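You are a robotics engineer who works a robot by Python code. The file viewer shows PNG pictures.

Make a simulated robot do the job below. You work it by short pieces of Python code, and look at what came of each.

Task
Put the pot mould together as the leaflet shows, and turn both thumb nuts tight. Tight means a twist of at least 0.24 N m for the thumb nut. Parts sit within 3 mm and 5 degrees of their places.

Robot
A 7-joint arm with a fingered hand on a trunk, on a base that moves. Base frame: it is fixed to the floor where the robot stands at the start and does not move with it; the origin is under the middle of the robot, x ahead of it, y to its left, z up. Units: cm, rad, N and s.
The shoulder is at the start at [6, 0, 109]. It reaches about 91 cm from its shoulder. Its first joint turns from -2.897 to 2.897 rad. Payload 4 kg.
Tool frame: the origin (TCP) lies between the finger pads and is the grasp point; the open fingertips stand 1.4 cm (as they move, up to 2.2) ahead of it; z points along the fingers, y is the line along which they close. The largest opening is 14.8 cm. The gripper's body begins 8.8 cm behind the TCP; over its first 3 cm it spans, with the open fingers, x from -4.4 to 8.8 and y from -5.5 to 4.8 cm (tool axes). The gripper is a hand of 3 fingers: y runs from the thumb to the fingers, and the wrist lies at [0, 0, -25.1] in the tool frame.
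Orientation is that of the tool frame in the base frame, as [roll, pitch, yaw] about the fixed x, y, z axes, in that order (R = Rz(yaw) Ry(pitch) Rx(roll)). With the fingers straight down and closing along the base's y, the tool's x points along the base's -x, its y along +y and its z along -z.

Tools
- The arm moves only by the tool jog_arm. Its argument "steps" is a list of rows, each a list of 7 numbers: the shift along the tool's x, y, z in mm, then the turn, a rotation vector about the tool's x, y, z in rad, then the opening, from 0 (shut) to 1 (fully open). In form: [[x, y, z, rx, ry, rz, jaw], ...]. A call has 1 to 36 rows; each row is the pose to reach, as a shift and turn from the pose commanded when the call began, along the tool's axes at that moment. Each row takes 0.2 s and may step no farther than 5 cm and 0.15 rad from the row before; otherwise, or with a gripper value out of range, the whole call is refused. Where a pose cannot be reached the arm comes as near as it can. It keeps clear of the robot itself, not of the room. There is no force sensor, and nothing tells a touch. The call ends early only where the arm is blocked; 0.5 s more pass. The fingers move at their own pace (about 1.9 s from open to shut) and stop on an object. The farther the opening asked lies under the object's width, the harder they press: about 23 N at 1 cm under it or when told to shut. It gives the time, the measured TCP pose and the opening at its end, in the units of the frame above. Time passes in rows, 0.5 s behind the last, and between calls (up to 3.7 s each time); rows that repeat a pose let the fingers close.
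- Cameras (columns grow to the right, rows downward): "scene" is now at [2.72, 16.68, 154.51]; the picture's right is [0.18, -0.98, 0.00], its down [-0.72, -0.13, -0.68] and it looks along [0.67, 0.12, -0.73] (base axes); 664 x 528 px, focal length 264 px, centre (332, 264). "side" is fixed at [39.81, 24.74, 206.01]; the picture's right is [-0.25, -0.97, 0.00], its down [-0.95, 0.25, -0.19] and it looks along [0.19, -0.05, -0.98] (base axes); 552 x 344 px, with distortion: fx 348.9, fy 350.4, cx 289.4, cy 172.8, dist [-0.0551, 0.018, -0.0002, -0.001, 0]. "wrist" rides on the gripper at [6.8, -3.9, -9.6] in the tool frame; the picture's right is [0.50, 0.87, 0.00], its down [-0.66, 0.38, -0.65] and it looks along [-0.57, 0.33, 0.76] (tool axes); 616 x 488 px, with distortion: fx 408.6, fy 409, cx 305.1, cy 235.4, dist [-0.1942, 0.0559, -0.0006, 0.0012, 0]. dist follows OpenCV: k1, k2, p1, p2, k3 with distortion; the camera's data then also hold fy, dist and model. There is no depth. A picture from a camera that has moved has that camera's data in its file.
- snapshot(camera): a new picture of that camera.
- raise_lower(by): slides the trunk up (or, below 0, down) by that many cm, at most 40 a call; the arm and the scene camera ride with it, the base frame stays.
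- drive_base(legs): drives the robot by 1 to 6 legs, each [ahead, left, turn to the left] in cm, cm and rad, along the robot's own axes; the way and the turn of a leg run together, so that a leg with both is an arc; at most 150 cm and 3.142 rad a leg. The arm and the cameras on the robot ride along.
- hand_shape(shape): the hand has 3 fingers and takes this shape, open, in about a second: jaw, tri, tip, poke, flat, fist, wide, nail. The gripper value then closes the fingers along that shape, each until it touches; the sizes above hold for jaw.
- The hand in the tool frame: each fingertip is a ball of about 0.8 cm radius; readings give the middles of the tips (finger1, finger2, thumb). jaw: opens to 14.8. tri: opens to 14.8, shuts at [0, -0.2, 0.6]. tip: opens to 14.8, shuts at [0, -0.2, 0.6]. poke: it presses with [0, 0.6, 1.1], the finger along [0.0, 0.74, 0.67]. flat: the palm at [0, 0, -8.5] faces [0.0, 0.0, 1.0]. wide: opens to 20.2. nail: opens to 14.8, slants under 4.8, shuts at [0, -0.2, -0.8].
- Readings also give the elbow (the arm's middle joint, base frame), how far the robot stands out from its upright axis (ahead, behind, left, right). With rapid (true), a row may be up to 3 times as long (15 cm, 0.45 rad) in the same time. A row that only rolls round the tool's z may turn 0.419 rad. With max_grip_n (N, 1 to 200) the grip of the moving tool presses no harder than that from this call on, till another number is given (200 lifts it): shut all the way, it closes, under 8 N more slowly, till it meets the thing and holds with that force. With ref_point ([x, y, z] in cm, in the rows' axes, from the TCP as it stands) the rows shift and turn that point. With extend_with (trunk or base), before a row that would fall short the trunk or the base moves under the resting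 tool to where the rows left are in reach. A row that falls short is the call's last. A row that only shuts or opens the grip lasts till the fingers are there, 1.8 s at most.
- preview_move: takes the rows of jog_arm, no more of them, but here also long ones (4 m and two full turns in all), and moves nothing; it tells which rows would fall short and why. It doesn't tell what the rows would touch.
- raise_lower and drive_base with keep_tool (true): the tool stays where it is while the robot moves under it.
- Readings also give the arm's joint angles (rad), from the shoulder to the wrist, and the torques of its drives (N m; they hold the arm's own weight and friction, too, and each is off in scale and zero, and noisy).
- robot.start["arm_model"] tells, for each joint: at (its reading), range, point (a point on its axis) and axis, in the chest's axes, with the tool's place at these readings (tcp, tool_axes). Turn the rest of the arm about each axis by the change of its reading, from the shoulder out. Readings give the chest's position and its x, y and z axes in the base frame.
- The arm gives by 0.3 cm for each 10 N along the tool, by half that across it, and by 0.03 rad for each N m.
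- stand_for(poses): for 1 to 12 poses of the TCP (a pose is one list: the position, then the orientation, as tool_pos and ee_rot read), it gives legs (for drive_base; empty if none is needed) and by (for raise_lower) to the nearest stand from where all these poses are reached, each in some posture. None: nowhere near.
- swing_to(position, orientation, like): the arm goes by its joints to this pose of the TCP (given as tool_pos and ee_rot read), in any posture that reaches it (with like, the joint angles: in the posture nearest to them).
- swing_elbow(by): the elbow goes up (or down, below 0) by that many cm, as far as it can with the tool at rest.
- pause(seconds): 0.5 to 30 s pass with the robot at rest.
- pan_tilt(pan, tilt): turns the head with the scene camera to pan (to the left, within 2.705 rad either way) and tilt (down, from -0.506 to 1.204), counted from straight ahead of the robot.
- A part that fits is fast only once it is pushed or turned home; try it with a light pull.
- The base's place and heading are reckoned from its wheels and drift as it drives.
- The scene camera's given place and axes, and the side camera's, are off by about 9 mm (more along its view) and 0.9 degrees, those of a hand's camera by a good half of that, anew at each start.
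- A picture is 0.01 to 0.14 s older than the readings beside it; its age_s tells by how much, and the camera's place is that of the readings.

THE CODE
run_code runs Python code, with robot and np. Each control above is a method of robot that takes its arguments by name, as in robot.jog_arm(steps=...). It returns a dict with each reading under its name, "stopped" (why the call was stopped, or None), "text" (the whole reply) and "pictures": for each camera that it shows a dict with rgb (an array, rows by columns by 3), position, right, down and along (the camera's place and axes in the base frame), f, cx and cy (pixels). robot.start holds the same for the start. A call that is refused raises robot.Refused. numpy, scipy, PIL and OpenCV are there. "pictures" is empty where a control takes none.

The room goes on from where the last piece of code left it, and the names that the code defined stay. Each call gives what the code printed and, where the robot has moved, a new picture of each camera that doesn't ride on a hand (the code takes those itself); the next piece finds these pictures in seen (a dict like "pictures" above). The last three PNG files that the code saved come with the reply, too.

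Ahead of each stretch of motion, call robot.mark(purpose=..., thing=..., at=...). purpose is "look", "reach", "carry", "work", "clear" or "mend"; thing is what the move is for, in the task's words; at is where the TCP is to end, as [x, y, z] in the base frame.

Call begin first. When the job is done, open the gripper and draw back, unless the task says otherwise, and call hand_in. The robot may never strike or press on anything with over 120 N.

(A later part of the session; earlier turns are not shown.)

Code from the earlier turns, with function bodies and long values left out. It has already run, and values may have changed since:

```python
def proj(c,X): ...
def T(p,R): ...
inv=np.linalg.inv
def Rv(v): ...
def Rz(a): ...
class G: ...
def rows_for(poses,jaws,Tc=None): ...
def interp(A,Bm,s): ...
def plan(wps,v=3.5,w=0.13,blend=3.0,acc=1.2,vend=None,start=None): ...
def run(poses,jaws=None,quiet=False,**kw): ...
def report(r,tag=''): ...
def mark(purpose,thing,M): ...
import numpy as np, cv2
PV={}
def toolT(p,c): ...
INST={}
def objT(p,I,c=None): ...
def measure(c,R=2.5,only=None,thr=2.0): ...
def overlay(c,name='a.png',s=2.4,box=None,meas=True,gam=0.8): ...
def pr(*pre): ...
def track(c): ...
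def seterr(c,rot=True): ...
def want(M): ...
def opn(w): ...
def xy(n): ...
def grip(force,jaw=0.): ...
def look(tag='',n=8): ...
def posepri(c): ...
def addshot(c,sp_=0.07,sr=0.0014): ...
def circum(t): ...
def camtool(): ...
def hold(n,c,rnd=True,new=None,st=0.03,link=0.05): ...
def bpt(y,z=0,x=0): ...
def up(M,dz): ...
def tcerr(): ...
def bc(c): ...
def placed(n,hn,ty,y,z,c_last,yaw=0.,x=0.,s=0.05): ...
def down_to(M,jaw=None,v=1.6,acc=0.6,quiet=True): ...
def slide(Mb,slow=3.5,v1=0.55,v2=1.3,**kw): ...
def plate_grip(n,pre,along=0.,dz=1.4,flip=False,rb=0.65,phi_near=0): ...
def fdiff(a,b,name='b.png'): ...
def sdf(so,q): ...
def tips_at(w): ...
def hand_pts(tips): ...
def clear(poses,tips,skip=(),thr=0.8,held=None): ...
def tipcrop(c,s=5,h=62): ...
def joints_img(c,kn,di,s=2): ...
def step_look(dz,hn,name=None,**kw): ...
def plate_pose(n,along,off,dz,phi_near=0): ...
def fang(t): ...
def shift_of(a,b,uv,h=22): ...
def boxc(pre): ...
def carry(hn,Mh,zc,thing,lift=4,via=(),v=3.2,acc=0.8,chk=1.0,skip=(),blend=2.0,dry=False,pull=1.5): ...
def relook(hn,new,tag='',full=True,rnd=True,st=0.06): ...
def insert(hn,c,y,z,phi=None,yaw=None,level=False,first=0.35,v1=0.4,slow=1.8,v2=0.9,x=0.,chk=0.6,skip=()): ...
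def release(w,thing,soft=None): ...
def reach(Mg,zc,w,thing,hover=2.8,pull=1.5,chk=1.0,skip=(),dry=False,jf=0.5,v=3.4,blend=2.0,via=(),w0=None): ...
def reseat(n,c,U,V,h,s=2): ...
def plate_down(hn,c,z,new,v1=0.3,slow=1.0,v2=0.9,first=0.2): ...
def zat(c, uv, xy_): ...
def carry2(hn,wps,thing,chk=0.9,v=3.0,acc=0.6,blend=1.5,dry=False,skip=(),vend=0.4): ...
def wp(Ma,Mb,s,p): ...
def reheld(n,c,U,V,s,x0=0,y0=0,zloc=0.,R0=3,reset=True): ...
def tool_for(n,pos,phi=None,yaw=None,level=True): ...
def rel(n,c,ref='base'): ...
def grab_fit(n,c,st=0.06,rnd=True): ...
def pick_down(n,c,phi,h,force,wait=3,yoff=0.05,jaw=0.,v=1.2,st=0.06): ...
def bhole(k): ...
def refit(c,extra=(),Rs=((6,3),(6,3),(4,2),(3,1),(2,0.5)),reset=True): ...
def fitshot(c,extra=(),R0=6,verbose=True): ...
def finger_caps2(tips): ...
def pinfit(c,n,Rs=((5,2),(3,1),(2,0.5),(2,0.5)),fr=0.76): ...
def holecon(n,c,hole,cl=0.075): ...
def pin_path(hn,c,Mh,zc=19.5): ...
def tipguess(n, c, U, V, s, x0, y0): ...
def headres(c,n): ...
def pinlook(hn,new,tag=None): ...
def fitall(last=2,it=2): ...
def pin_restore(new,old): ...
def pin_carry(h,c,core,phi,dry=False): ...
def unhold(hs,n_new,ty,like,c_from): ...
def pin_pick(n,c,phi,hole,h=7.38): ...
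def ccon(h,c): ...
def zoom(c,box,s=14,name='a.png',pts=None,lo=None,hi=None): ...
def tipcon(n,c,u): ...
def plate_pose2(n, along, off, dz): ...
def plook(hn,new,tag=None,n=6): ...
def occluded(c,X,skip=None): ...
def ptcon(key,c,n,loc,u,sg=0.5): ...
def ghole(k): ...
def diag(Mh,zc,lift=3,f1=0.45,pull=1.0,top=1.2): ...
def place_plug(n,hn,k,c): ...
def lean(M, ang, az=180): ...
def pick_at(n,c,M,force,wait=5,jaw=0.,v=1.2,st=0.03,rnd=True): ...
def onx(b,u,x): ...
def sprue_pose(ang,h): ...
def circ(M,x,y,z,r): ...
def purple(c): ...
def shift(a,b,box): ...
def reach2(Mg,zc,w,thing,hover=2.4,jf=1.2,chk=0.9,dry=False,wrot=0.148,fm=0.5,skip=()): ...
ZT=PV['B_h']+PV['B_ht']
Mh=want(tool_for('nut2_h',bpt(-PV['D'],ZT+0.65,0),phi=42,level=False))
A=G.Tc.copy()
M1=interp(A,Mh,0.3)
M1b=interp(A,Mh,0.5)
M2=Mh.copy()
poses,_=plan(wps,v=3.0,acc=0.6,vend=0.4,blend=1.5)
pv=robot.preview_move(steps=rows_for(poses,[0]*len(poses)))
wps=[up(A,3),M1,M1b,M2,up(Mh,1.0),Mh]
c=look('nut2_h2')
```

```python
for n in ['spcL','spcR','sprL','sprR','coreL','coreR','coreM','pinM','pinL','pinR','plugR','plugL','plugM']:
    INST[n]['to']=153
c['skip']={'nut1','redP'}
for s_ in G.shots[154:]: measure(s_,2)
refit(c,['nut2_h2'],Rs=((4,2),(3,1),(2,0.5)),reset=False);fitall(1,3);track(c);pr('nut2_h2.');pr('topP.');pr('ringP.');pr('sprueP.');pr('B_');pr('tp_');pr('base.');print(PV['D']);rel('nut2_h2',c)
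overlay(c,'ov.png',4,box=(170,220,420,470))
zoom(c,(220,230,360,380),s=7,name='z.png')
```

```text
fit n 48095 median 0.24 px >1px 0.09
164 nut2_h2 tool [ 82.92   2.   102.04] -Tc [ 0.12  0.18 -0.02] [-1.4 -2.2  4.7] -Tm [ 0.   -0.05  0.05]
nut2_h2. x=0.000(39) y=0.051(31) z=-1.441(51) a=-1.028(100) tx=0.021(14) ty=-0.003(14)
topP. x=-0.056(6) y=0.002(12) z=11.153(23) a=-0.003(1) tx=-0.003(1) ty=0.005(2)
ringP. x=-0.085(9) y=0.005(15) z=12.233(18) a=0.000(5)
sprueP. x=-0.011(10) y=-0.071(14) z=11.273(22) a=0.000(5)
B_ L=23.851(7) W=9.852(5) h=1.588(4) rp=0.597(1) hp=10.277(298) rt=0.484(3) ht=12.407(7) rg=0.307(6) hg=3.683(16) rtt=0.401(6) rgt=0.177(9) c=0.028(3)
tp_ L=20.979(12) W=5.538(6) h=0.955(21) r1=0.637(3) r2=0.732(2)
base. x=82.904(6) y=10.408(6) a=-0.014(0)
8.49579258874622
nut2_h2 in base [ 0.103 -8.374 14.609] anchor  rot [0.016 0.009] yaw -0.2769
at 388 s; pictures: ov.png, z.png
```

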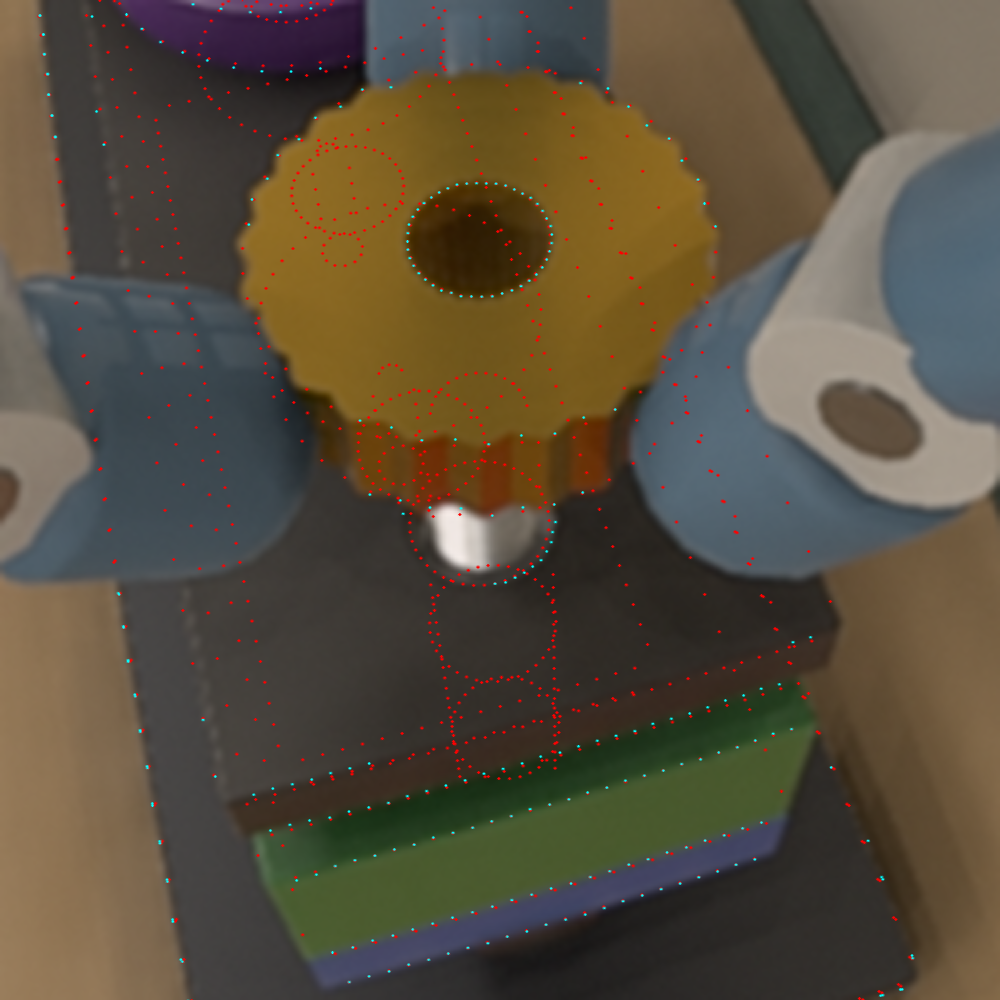

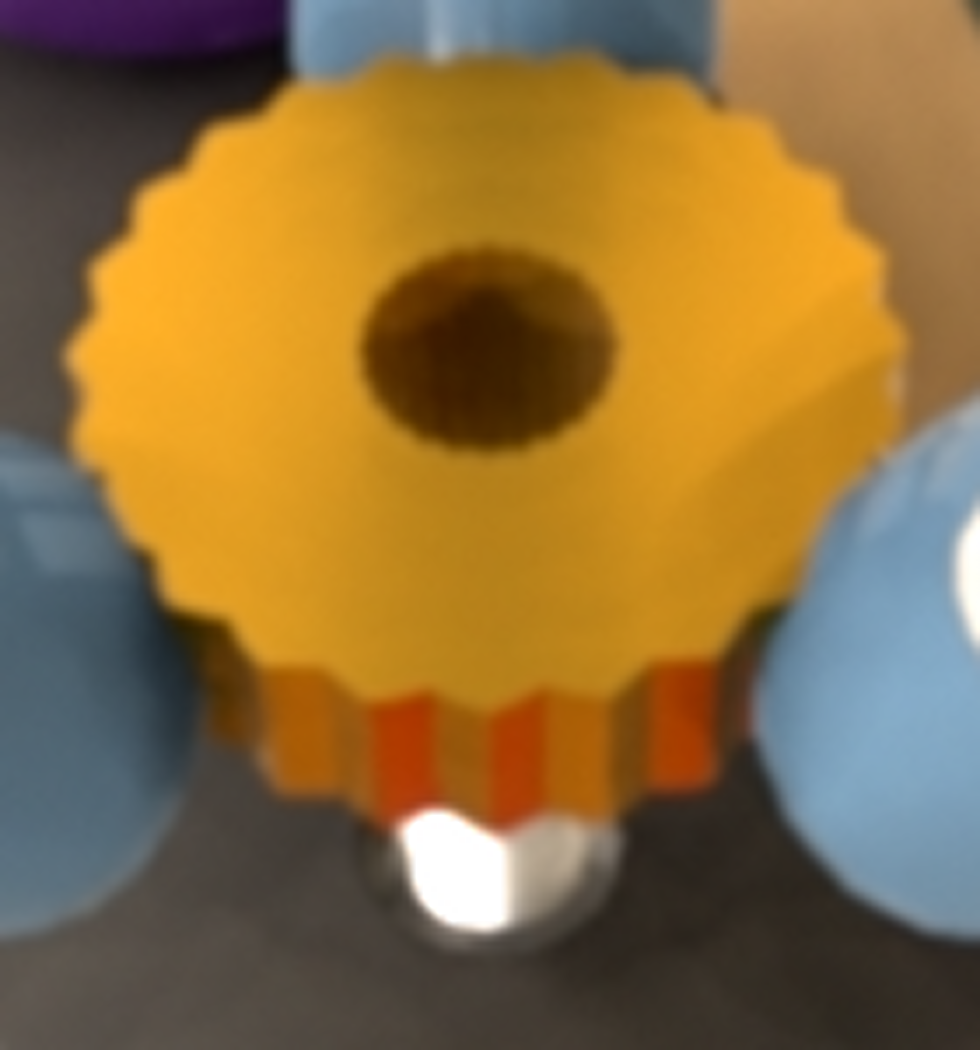

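```python
cb=bc(c);MB=objT(PV,INST['base']);Mn=objT(PV,INST['nut2_h2'],c)
pts=np.vstack([proj(cb,circ(MB,0,-PV['D'],z,0.484)) for z in (12.15,12.7)]+[proj(cb,circ(Mn,0,0,z,r_)) for z,r_ in ((1.604,1.71),(0.62,1.71),(1.604,0.51))])
zoom(c,(255,320,325,375),s=16,name='z.png',pts=pts,lo=20,hi=255)
zoom(c,(220,230,360,380),s=7,name='z2.png',pts=pts)
```

```text
at 388 s; pictures: z.png, z2.png
```

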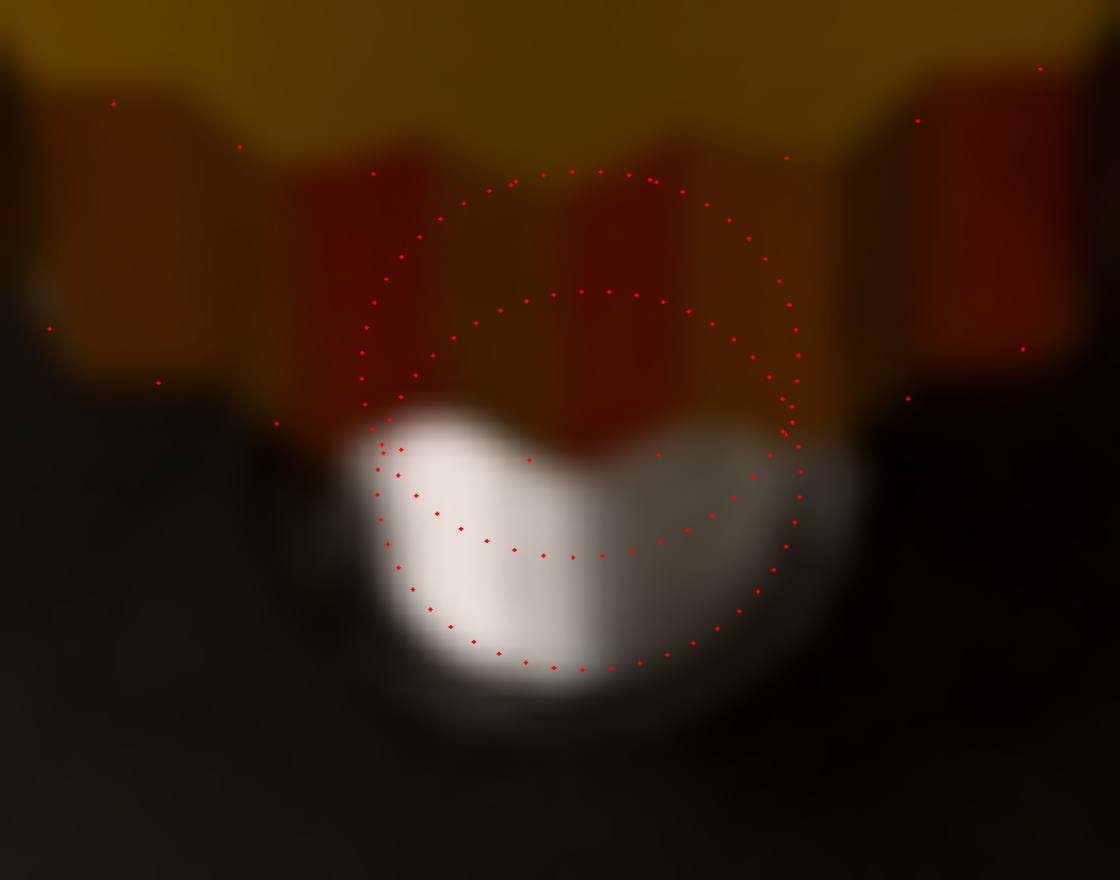

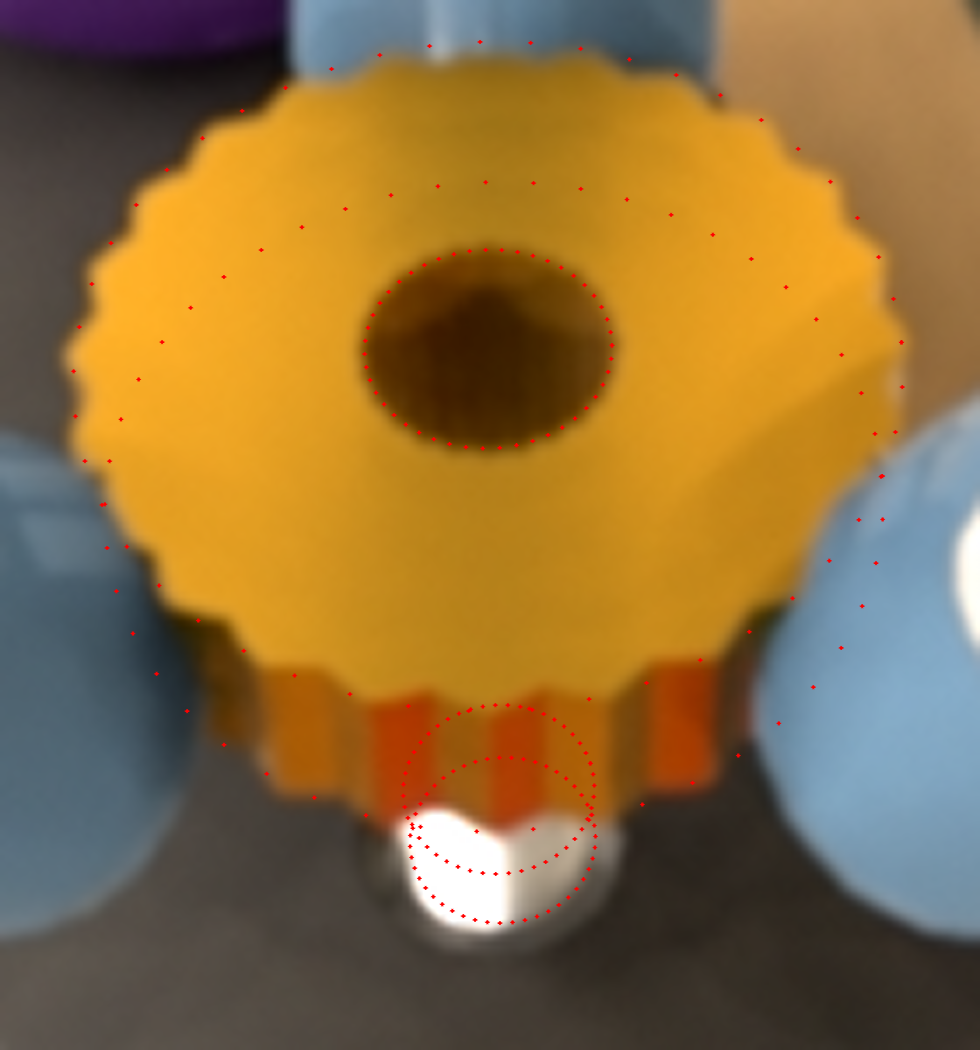

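```python
from scipy.optimize import least_squares
from scipy.ndimage import map_coordinates,gaussian_filter
NT=24
def star_pts(q,Ro,Rn,rb,M0):
    # q: dx,dy,dz,tx,ty,ang (top-face centre frame about M0)
    M=T(M0[:3,3]+q[:3],Rv(np.array([q[3],q[4],0]))@M0[:3,:3]@Rz(q[5]))
    k=np.arange(2*NT+1);an=k*np.pi/NT;rr=np.where(k%2==0,Ro,Rn);V=np.c_[rr*np.cos(an),rr*np.sin(an),0*an]
    mid=(V[1:]+V[:-1])/2;tg=V[1:]-V[:-1];tg/=np.linalg.norm(tg,axis=1)[:,None]
    ab=np.linspace(0,2*np.pi,32,endpoint=False);B=np.c_[rb*np.cos(ab),rb*np.sin(ab),0*ab];tb=np.c_[-np.sin(ab),np.cos(ab),0*ab]
    P=np.vstack([mid,B]);Tn=np.vstack([tg,tb]);return P@M[:3,:3].T+M[:3,3],Tn@M[:3,:3].T,M
def edge_meas(c,cb,P,Tn,R=2.5):
    f=c['f32'].astype(np.float32);uv=proj(cb,P);t=proj(cb,P+0.02*Tn)-uv;t/=np.linalg.norm(t,axis=1)[:,None];n=np.c_[-t[:,1],t[:,0]]
    ss=np.arange(-R-1,R+1.01,0.25);prof=0
    for dt in (-1,0,1):
        X=uv[:,None,:]+ss[None,:,None]*n[:,None,:]+dt*t[:,None,:]
        prof=prof+np.stack([map_coordinates(f[...,k],[X[...,1],X[...,0]],order=3,mode='nearest') for k in range(3)],-1)/3
    g=np.linalg.norm(prof[:,8:]-prof[:,:-8],axis=2);sm=ss[4:-4];j=g.argmax(1);ok=(j>0)&(j<len(sm)-1);j=np.clip(j,1,len(sm)-2);i=np.arange(len(j))
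    den=g[i,j-1]-2*g[i,j]+g[i,j+1];off=sm[j]+0.25*0.5*(g[i,j-1]-g[i,j+1])/np.where(den==0,-1,den)
    return uv+off[:,None]*n,n,np.where(ok,np.clip(g[i,j]/25,0,1),0)
def starfit(c,M0,dims=(1.75,1.65,0.51),freed=False,st=0.05,sxy=0.3,ang0=None,name=None,cb=None):
    cb=cb or bc(c);best=None
    for a0 in ([ang0] if ang0 is not None else np.arange(4)*np.pi/NT/2):
        x=np.r_[np.zeros(5),a0,dims]
        for R in (4,3,2,1.5):
            P,Tn,_=star_pts(x[:6],*x[6:],M0);m,n,w=edge_meas(c,cb,P,Tn,R)
            def f(x):
                P,_,_=star_pts(x[:6],*x[6:],M0);return np.r_[w*((proj(cb,P)-m)*n).sum(1)/0.3,x[:2]/sxy,x[2]/0.5,x[3:5]/st,(x[6:]-dims)/(0.1 if freed else 1e-3)]
            s=least_squares(f,x,loss='cauchy',f_scale=1.5 if R<=2 else 4);x=s.x
        sc=(w*(np.abs(s.fun[:len(w)])<1.5)).sum()
        if best is None or sc>best[0]: best=(sc,x,s,m,w)
    sc,x,s,m,w=best;P,_,M=star_pts(x[:6],*x[6:],M0);sd=np.sqrt(np.diag(np.linalg.inv(s.jac.T@s.jac)))
    if name:
        uv=proj(cb,P);cx_,cy_=(np.array([615,487])-uv[:48].mean(0)).astype(int);zoom(c,(cx_-70,cy_-60,cx_+70,cy_+70),s=7,name=name,pts=uv)
    return M,x,sd,sc
for cc_,nm in ((G.shots[162],'nut2'),(G.shots[163],'nut2_h'),(c,'nut2_h2')):
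    M0=objT(PV,INST[nm],cc_)@T([0,0,PV['nu_h']],np.eye(3));M0[:3,:3]=np.eye(3)
    M,x,sd,sc=starfit(cc_,M0,freed=True,name='z_%s.png'%nm);print(nm,x.round(3),sd.round(3),round(sc,1))
```

```text
nut2 [ 0.005 -0.034  0.049 -0.01  -0.003  0.306  1.762  1.663  0.525] [0.015 0.17  0.291 0.005 0.004 0.003 0.084 0.081 0.013] 76.0
nut2_h [ 0.002 -0.014  0.018 -0.004 -0.007  0.304  1.753  1.653  0.525] [0.016 0.183 0.24  0.004 0.003 0.003 0.084 0.082 0.014] 74.0
nut2_h2 [-0.006 -0.019  0.025 -0.011  0.021 -0.016  1.755  1.655  0.525] [0.042 0.179 0.24  0.004 0.004 0.003 0.084 0.082 0.014] 71.3
at 388 s; pictures: z_nut2.png, z_nut2_h.png, z_nut2_h2.png
```

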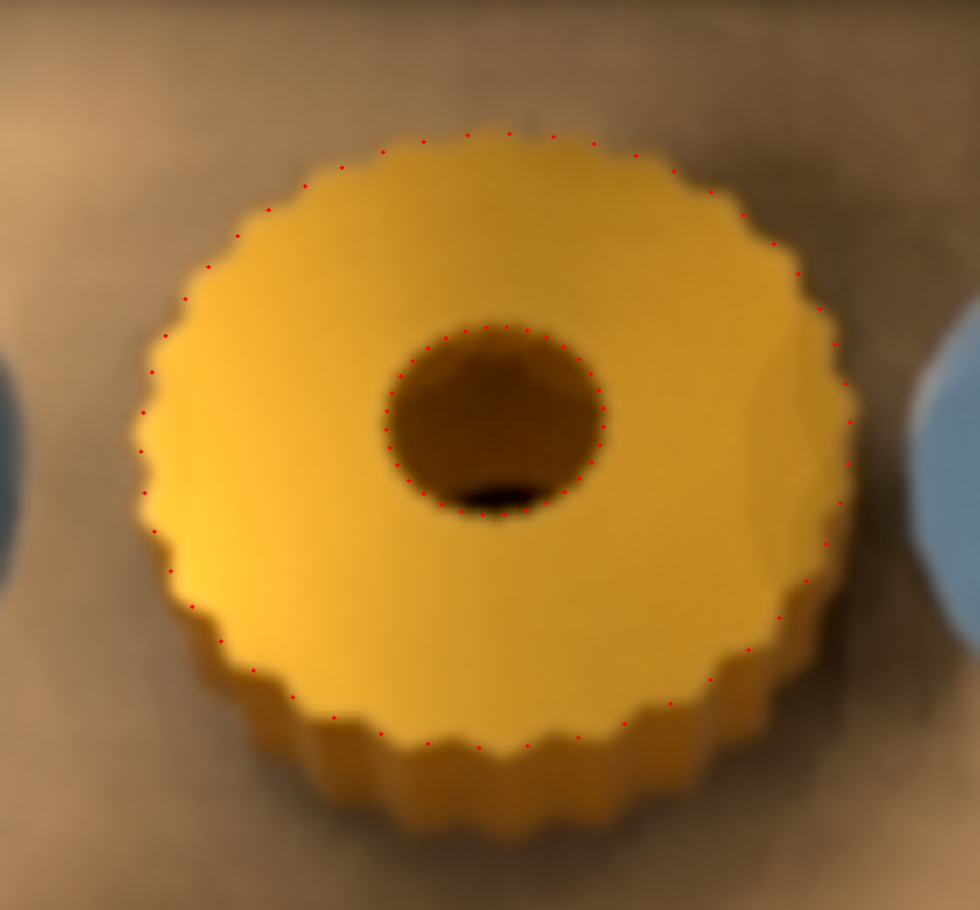

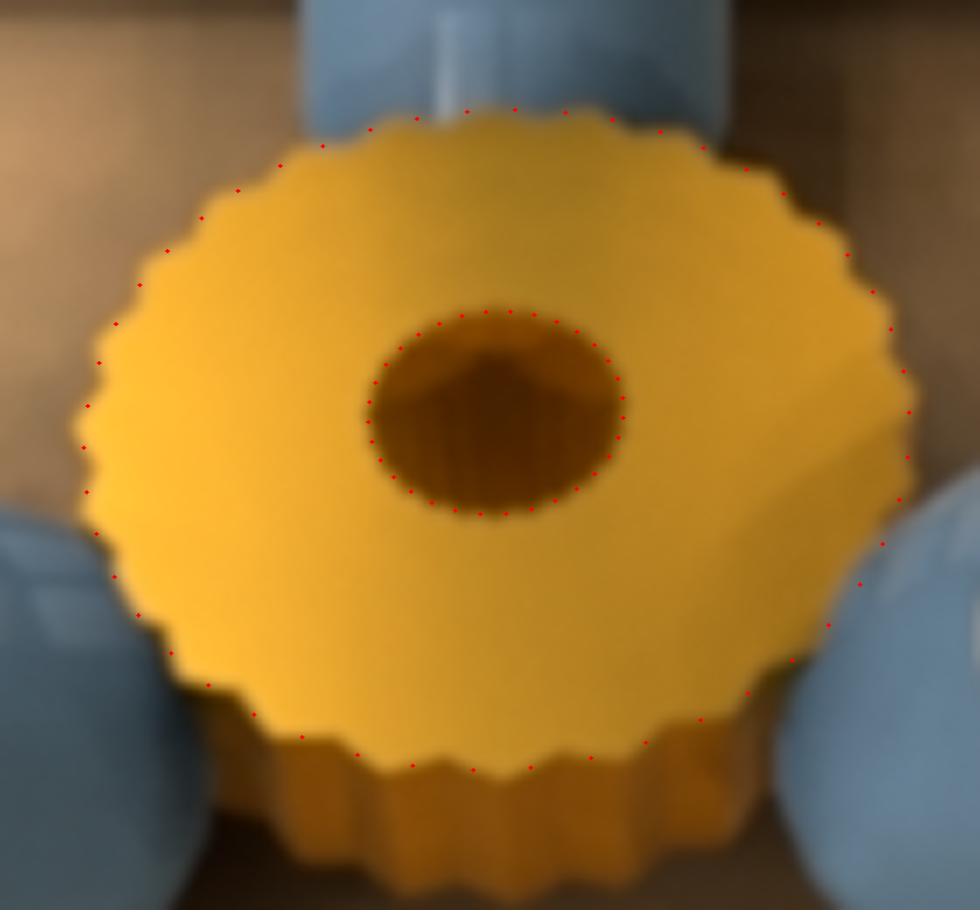

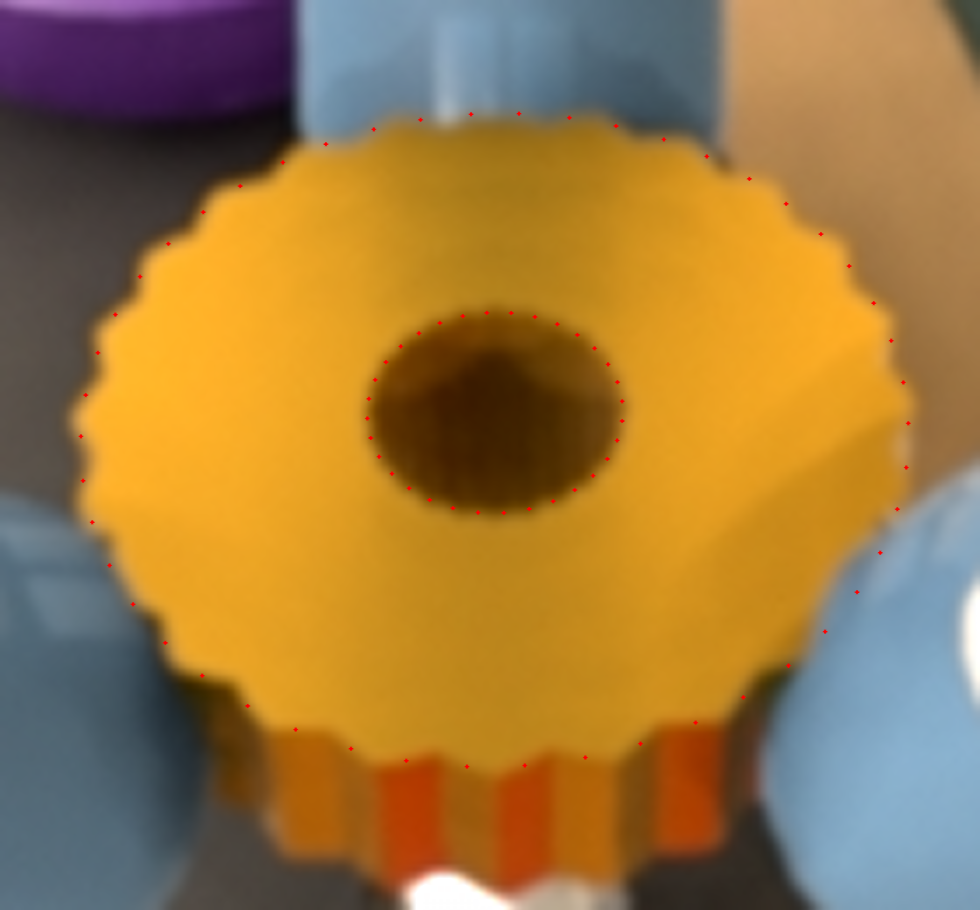

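```python
NUTD=(1.755,1.655,0.525)
d=MB[:3,:3]@np.array([-0.10,-0.085,0])
Ma=G.Tc.copy();Ma[:3,3]+=d;Ma[2,3]-=0.2
ps=[Ma]+[up(Ma,-s) for s in (0.2,0.38,0.54,0.68)]
mark('carry','thumb nut',ps[-1]);r=run(ps);print(r['joint torques'])
def nutlook(tag,y,zguess,held=None,name='z.png'):
    c=look(tag);c['skip']={'nut1','redP','nut2_h2','nut1_h2'};fitshot(c);track(c)
    MB=objT(PV,INST['base']);M0=T(bpt(y,zguess+1.604),np.eye(3))
    M,x,sd,sc=starfit(c,M0,dims=NUTD,name=name,sxy=0.08)
    q=inv(MB)@M;Mt=inv(MB)@toolT(PV,c)
    print('nut top',q[:3,3].round(3),'bottom z %.3f'%(q[2,3]-1.604),'tilt',x[3:5].round(3),'ang %.1f'%(np.degrees(x[5])%15),'sc %.0f'%sc,'sd',sd[:3].round(3),'| tcp',Mt[:3,3].round(3))
    c['nut']=q;c['tcpl']=Mt;return c
c=nutlook('nut2 on post',-PV['D'],13.8)
```

```text
t 389.6 pos [ 82.69   1.77 101.19] err [-0.01  0.03  0.01] [-0.004 -0.001  0.002] w 2.89 tips [[1.93, 1.07, 0.42], [-1.98, 1.05, 0.52], [-0.06, -2.19, 0.59]] stop None
[-0.22, -13.57, -0.57, -9.1, -0.12, -0.25, -0.08]
165 nut2 on post tool [ 82.82   1.95 101.16] -Tc [ 0.12  0.21 -0.02] [-2.8 -2.3  5. ] -Tm [ 0.13  0.18 -0.03]
nut top [ 0.009 -8.474 15.364] bottom z 13.760 tilt [-0.012  0.019] ang 14.0 sc 69 sd [0.003 0.013 0.018] | tcp [ 0.032 -8.461 15.174]
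at 390 s; pictures: scene, side, z.png
```

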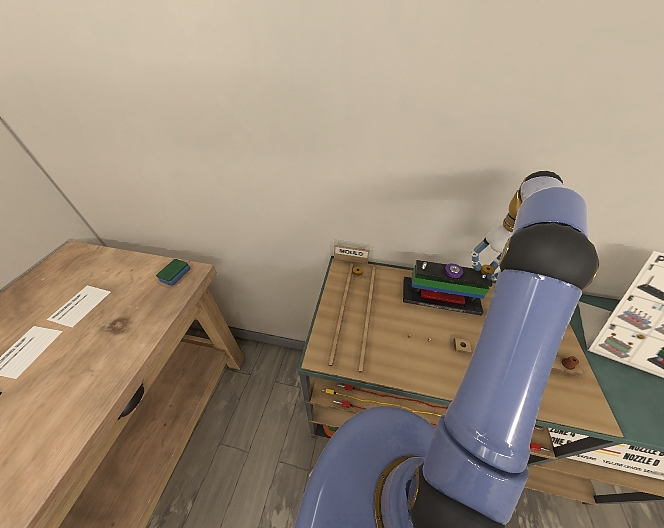

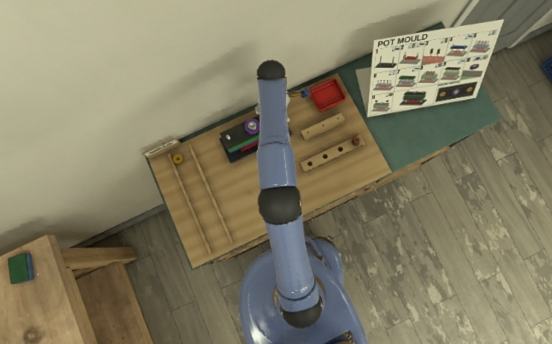

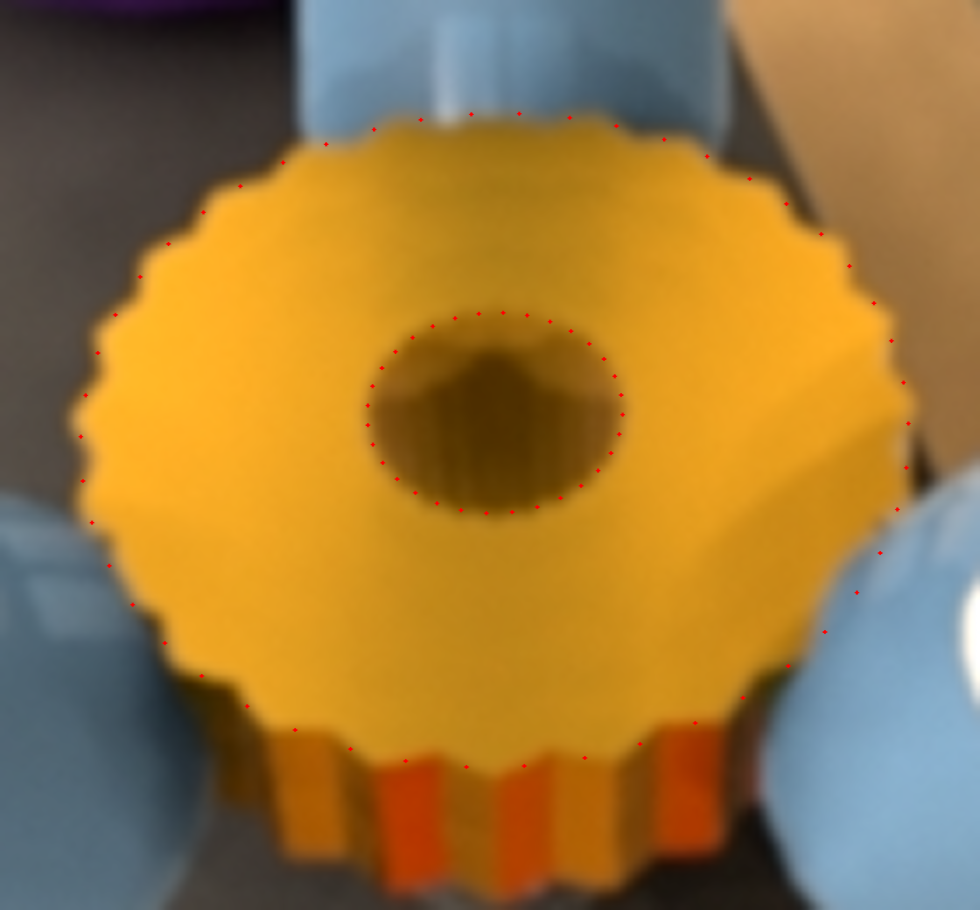

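```python
A=G.Tc.copy();r=run([up(A,-s) for s in (0.15,0.3,0.42)]);print(r['joint torques'])
c=nutlook('nut2 on post 2',-PV['D'],13.4)
```

```text
t 390.4 pos [ 82.76   1.69 100.81] err [ 0.06 -0.04  0.05] [-0.004 -0.001  0.002] w 2.89 tips [[1.93, 1.07, 0.42], [-1.98, 1.05, 0.52], [-0.06, -2.19, 0.59]] stop None
[-0.45, -13.53, -0.62, -8.94, -0.16, -0.24, -0.07]
166 nut2 on post 2 tool [ 82.8    1.86 100.79] -Tc [0.09 0.12 0.03] [-2.3 -3.   4.6] -Tm [ 0.03  0.17 -0.02]
nut top [-0.016 -8.557 14.989] bottom z 13.385 tilt [-0.012  0.016] ang 14.0 sc 68 sd [0.003 0.013 0.018] | tcp [ 0.009 -8.552 14.807]
at 390 s; pictures: scene, side, z.png
```

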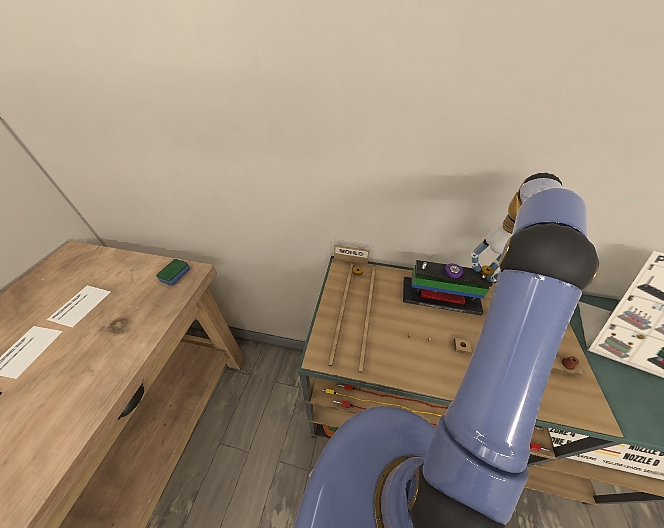

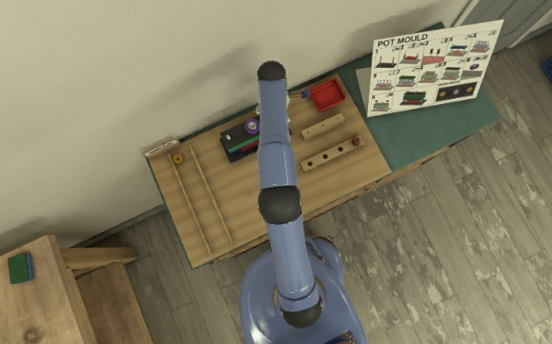

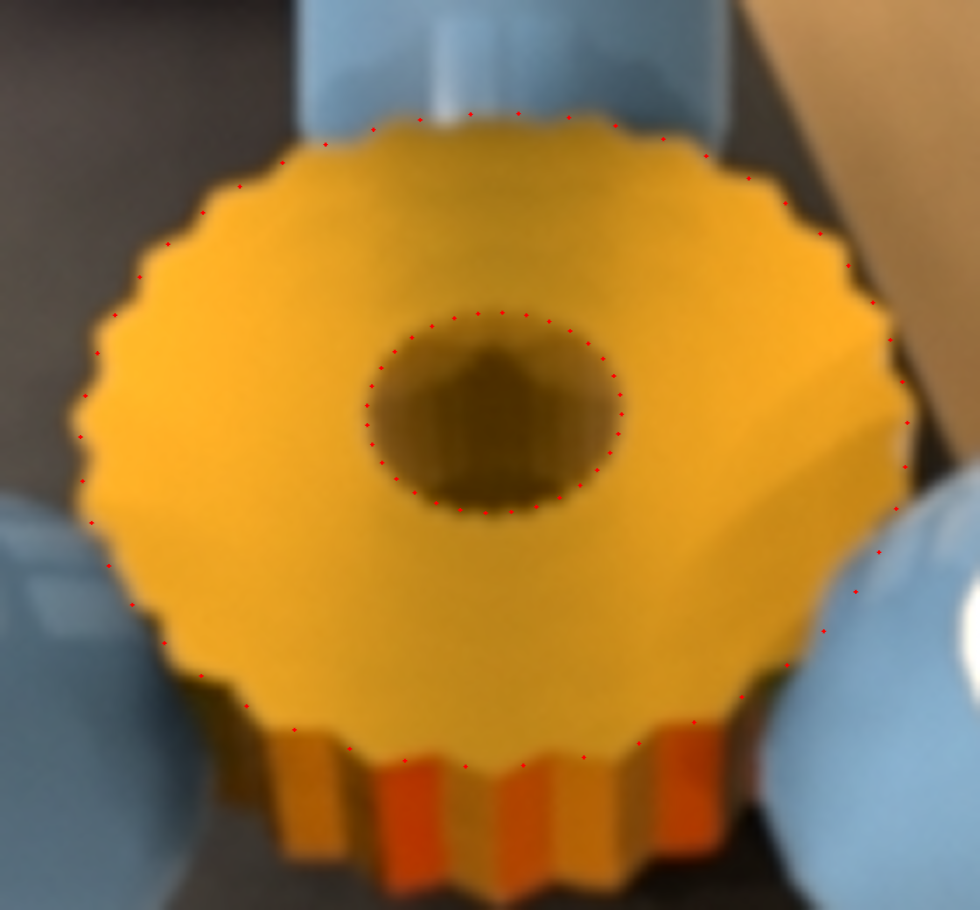

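```python
A=G.Tc.copy();A[1,3]+=0.04;r=run([up(A,-s) for s in (0.17,0.34,0.5)]);print(r['joint torques'])
c=nutlook('nut2 on post 3',-PV['D'],12.95)
```

```text
t 391.3 pos [ 82.66   1.8  100.18] err [-0.04  0.03 -0.08] [-0.003  0.     0.002] w 2.86 tips [[1.93, 1.07, 0.42], [-1.98, 1.05, 0.52], [-0.06, -2.19, 0.59]] stop None
[-0.45, -13.81, -0.3, -9.14, 0.05, -0.39, -0.08]
167 nut2 on post 3 tool [ 82.81   1.95 100.24] -Tc [ 0.11  0.17 -0.02] [-1.4 -2.2  4.4] -Tm [0.15 0.14 0.06]
nut top [-0.012 -8.493 14.446] bottom z 12.842 tilt [-0.013  0.014] ang 14.0 sc 71 sd [0.003 0.013 0.017] | tcp [ 0.019 -8.461 14.251]
at 391 s; pictures: scene, side, z.png
```

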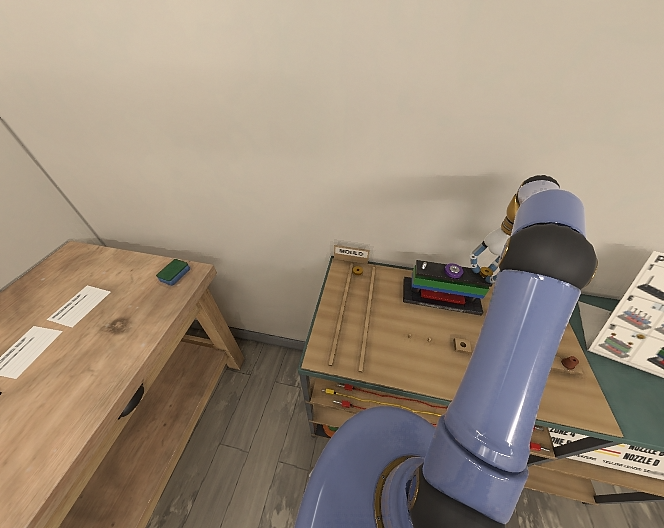

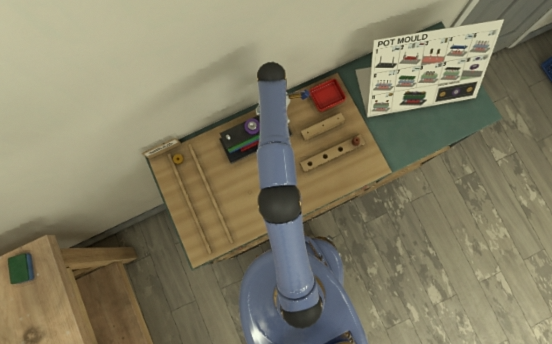

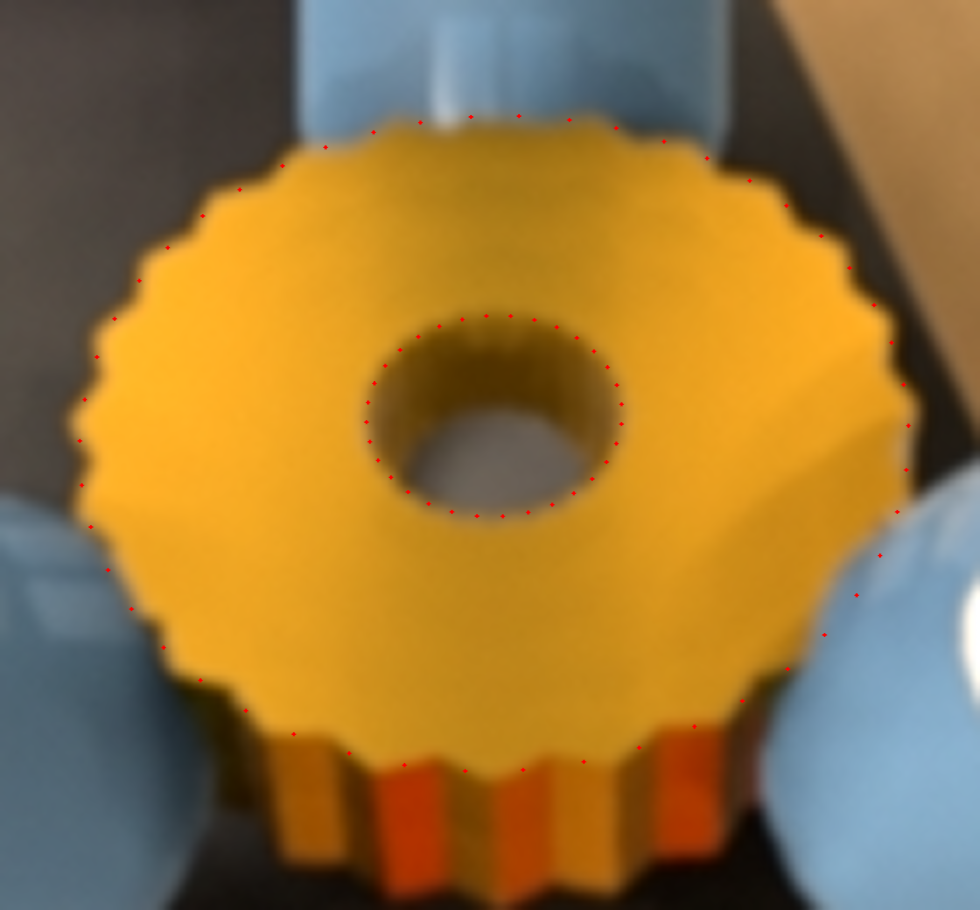

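```python
A=G.Tc.copy();r=run([up(A,-s) for s in (0.16,0.32,0.46)]);print(r['joint torques'])
c=nutlook('nut2 on post 4',-PV['D'],12.5)
```

```text
t 392.2 pos [ 82.7    1.88 100.29] err [0.   0.1  0.49] [-0.004 -0.002  0.002] w 2.89 tips [[1.93, 1.07, 0.42], [-1.98, 1.05, 0.52], [-0.06, -2.19, 0.59]] stop None
[-0.54, -9.92, 0.05, -5.61, 0.06, -0.32, -0.11]
168 nut2 on post 4 tool [ 82.8    1.95 100.07] -Tc [0.09 0.18 0.27] [-3.  -5.1  4.4] -Tm [ 0.09  0.08 -0.22]
nut top [-0.038 -8.509 14.367] bottom z 12.763 tilt [-0.007 -0.001] ang 14.0 sc 71 sd [0.003 0.013 0.017] | tcp [ 0.007 -8.456 14.086]
at 392 s; pictures: scene, side, z.png
```

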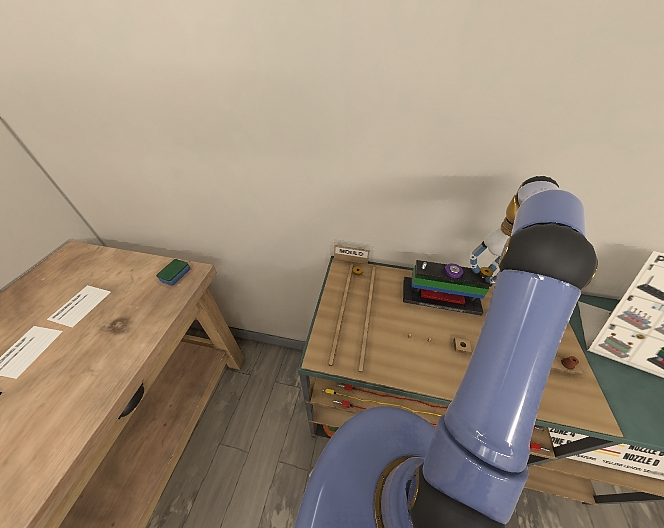

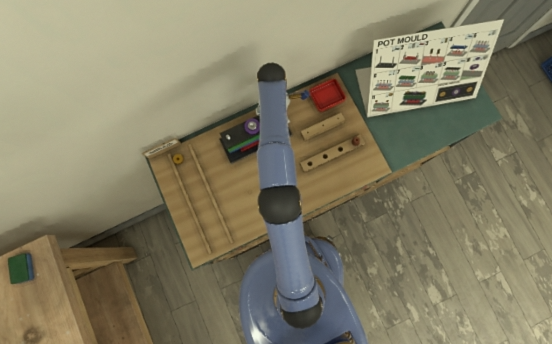

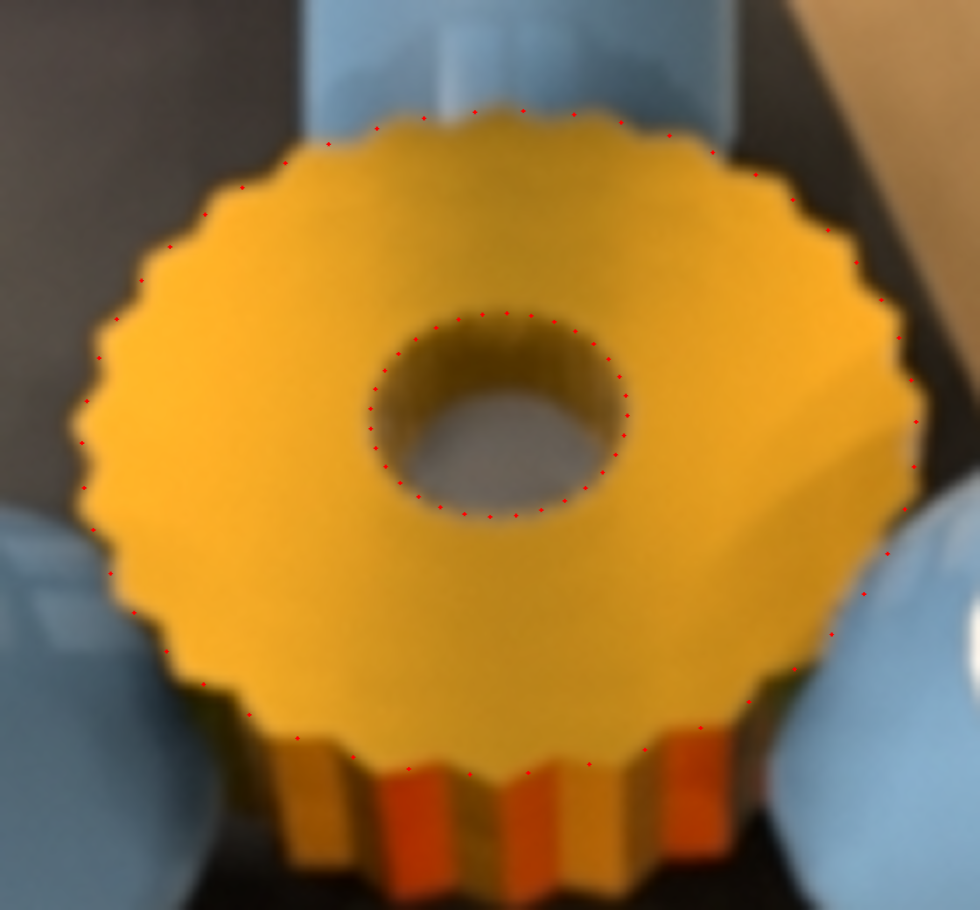

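```python
def ease(tot,vmax=0.41,a=0.2,b=0.2):
    n=1;L=abs(tot)
    while True:
        st=np.array([min(vmax,a*(i+1),b*(n-i)) for i in range(n)])
        if st.sum()>=L: break
        n+=1
    return np.sign(tot)*np.cumsum(st)*L/st.sum()
def rawrun(rows,quiet=False,**kw):
    rows=[[float(v) for v in r_] for r_ in rows]
    r=robot.jog_arm(steps=rows,**kw);e=rows[-1]
    G.Tc=G.Tc@T(np.array(e[:3])/10,Rv(np.array(e[3:6])));G.jaw=e[6];G.last=r;G.log.append((G.Tc.copy(),{k:v for k,v in r.items() if k!='pictures'}))
    if r['stopped']: print('STOPPED',r['text']);report(r);raise RuntimeError('stopped')
    if not quiet: report(r);print('   J',r['joint angles'],'tq',r['joint torques'],'out',r['stands out'][0])
    return r
mark('work','thumb nut',G.Tc)
r=rawrun([[0,0,0,0,0,t,G.jaw] for t in ease(3.7,a=0.14)])
c=nutlook('nut2 turn 1',-PV['D'],12.7);overlay(c,'ov.png',2)
```

```text
t 394.9 pos [ 82.7    1.75 100.02] err [-0.   -0.02  0.22] [-0.004 -0.002  0.004] w 2.88 tips [[1.9, 1.04, 0.64], [-1.98, 1.05, 0.52], [-0.06, -2.19, 0.59]] stop None
   J [-0.105, 0.894, -0.883, 1.136, 0.656, 1.382, 0.703] tq [-0.78, -11.38, -2.92, -5.41, 0.19, -0.19, -0.03] out 68.8
169 nut2 turn 1 tool [ 82.71   1.95 100.03] -Tc [0.01 0.18 0.23] [-2.8 -2.4  6.9] -Tm [0.01 0.2  0.01]
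nut top [-0.049 -8.502 14.269] bottom z 12.665 tilt [-0.007 -0.   ] ang 12.2 sc 73 sd [0.009 0.009 0.017] | tcp [-0.078 -8.459 14.042]
at 395 s; pictures: scene, side, z.png, ov.png
```

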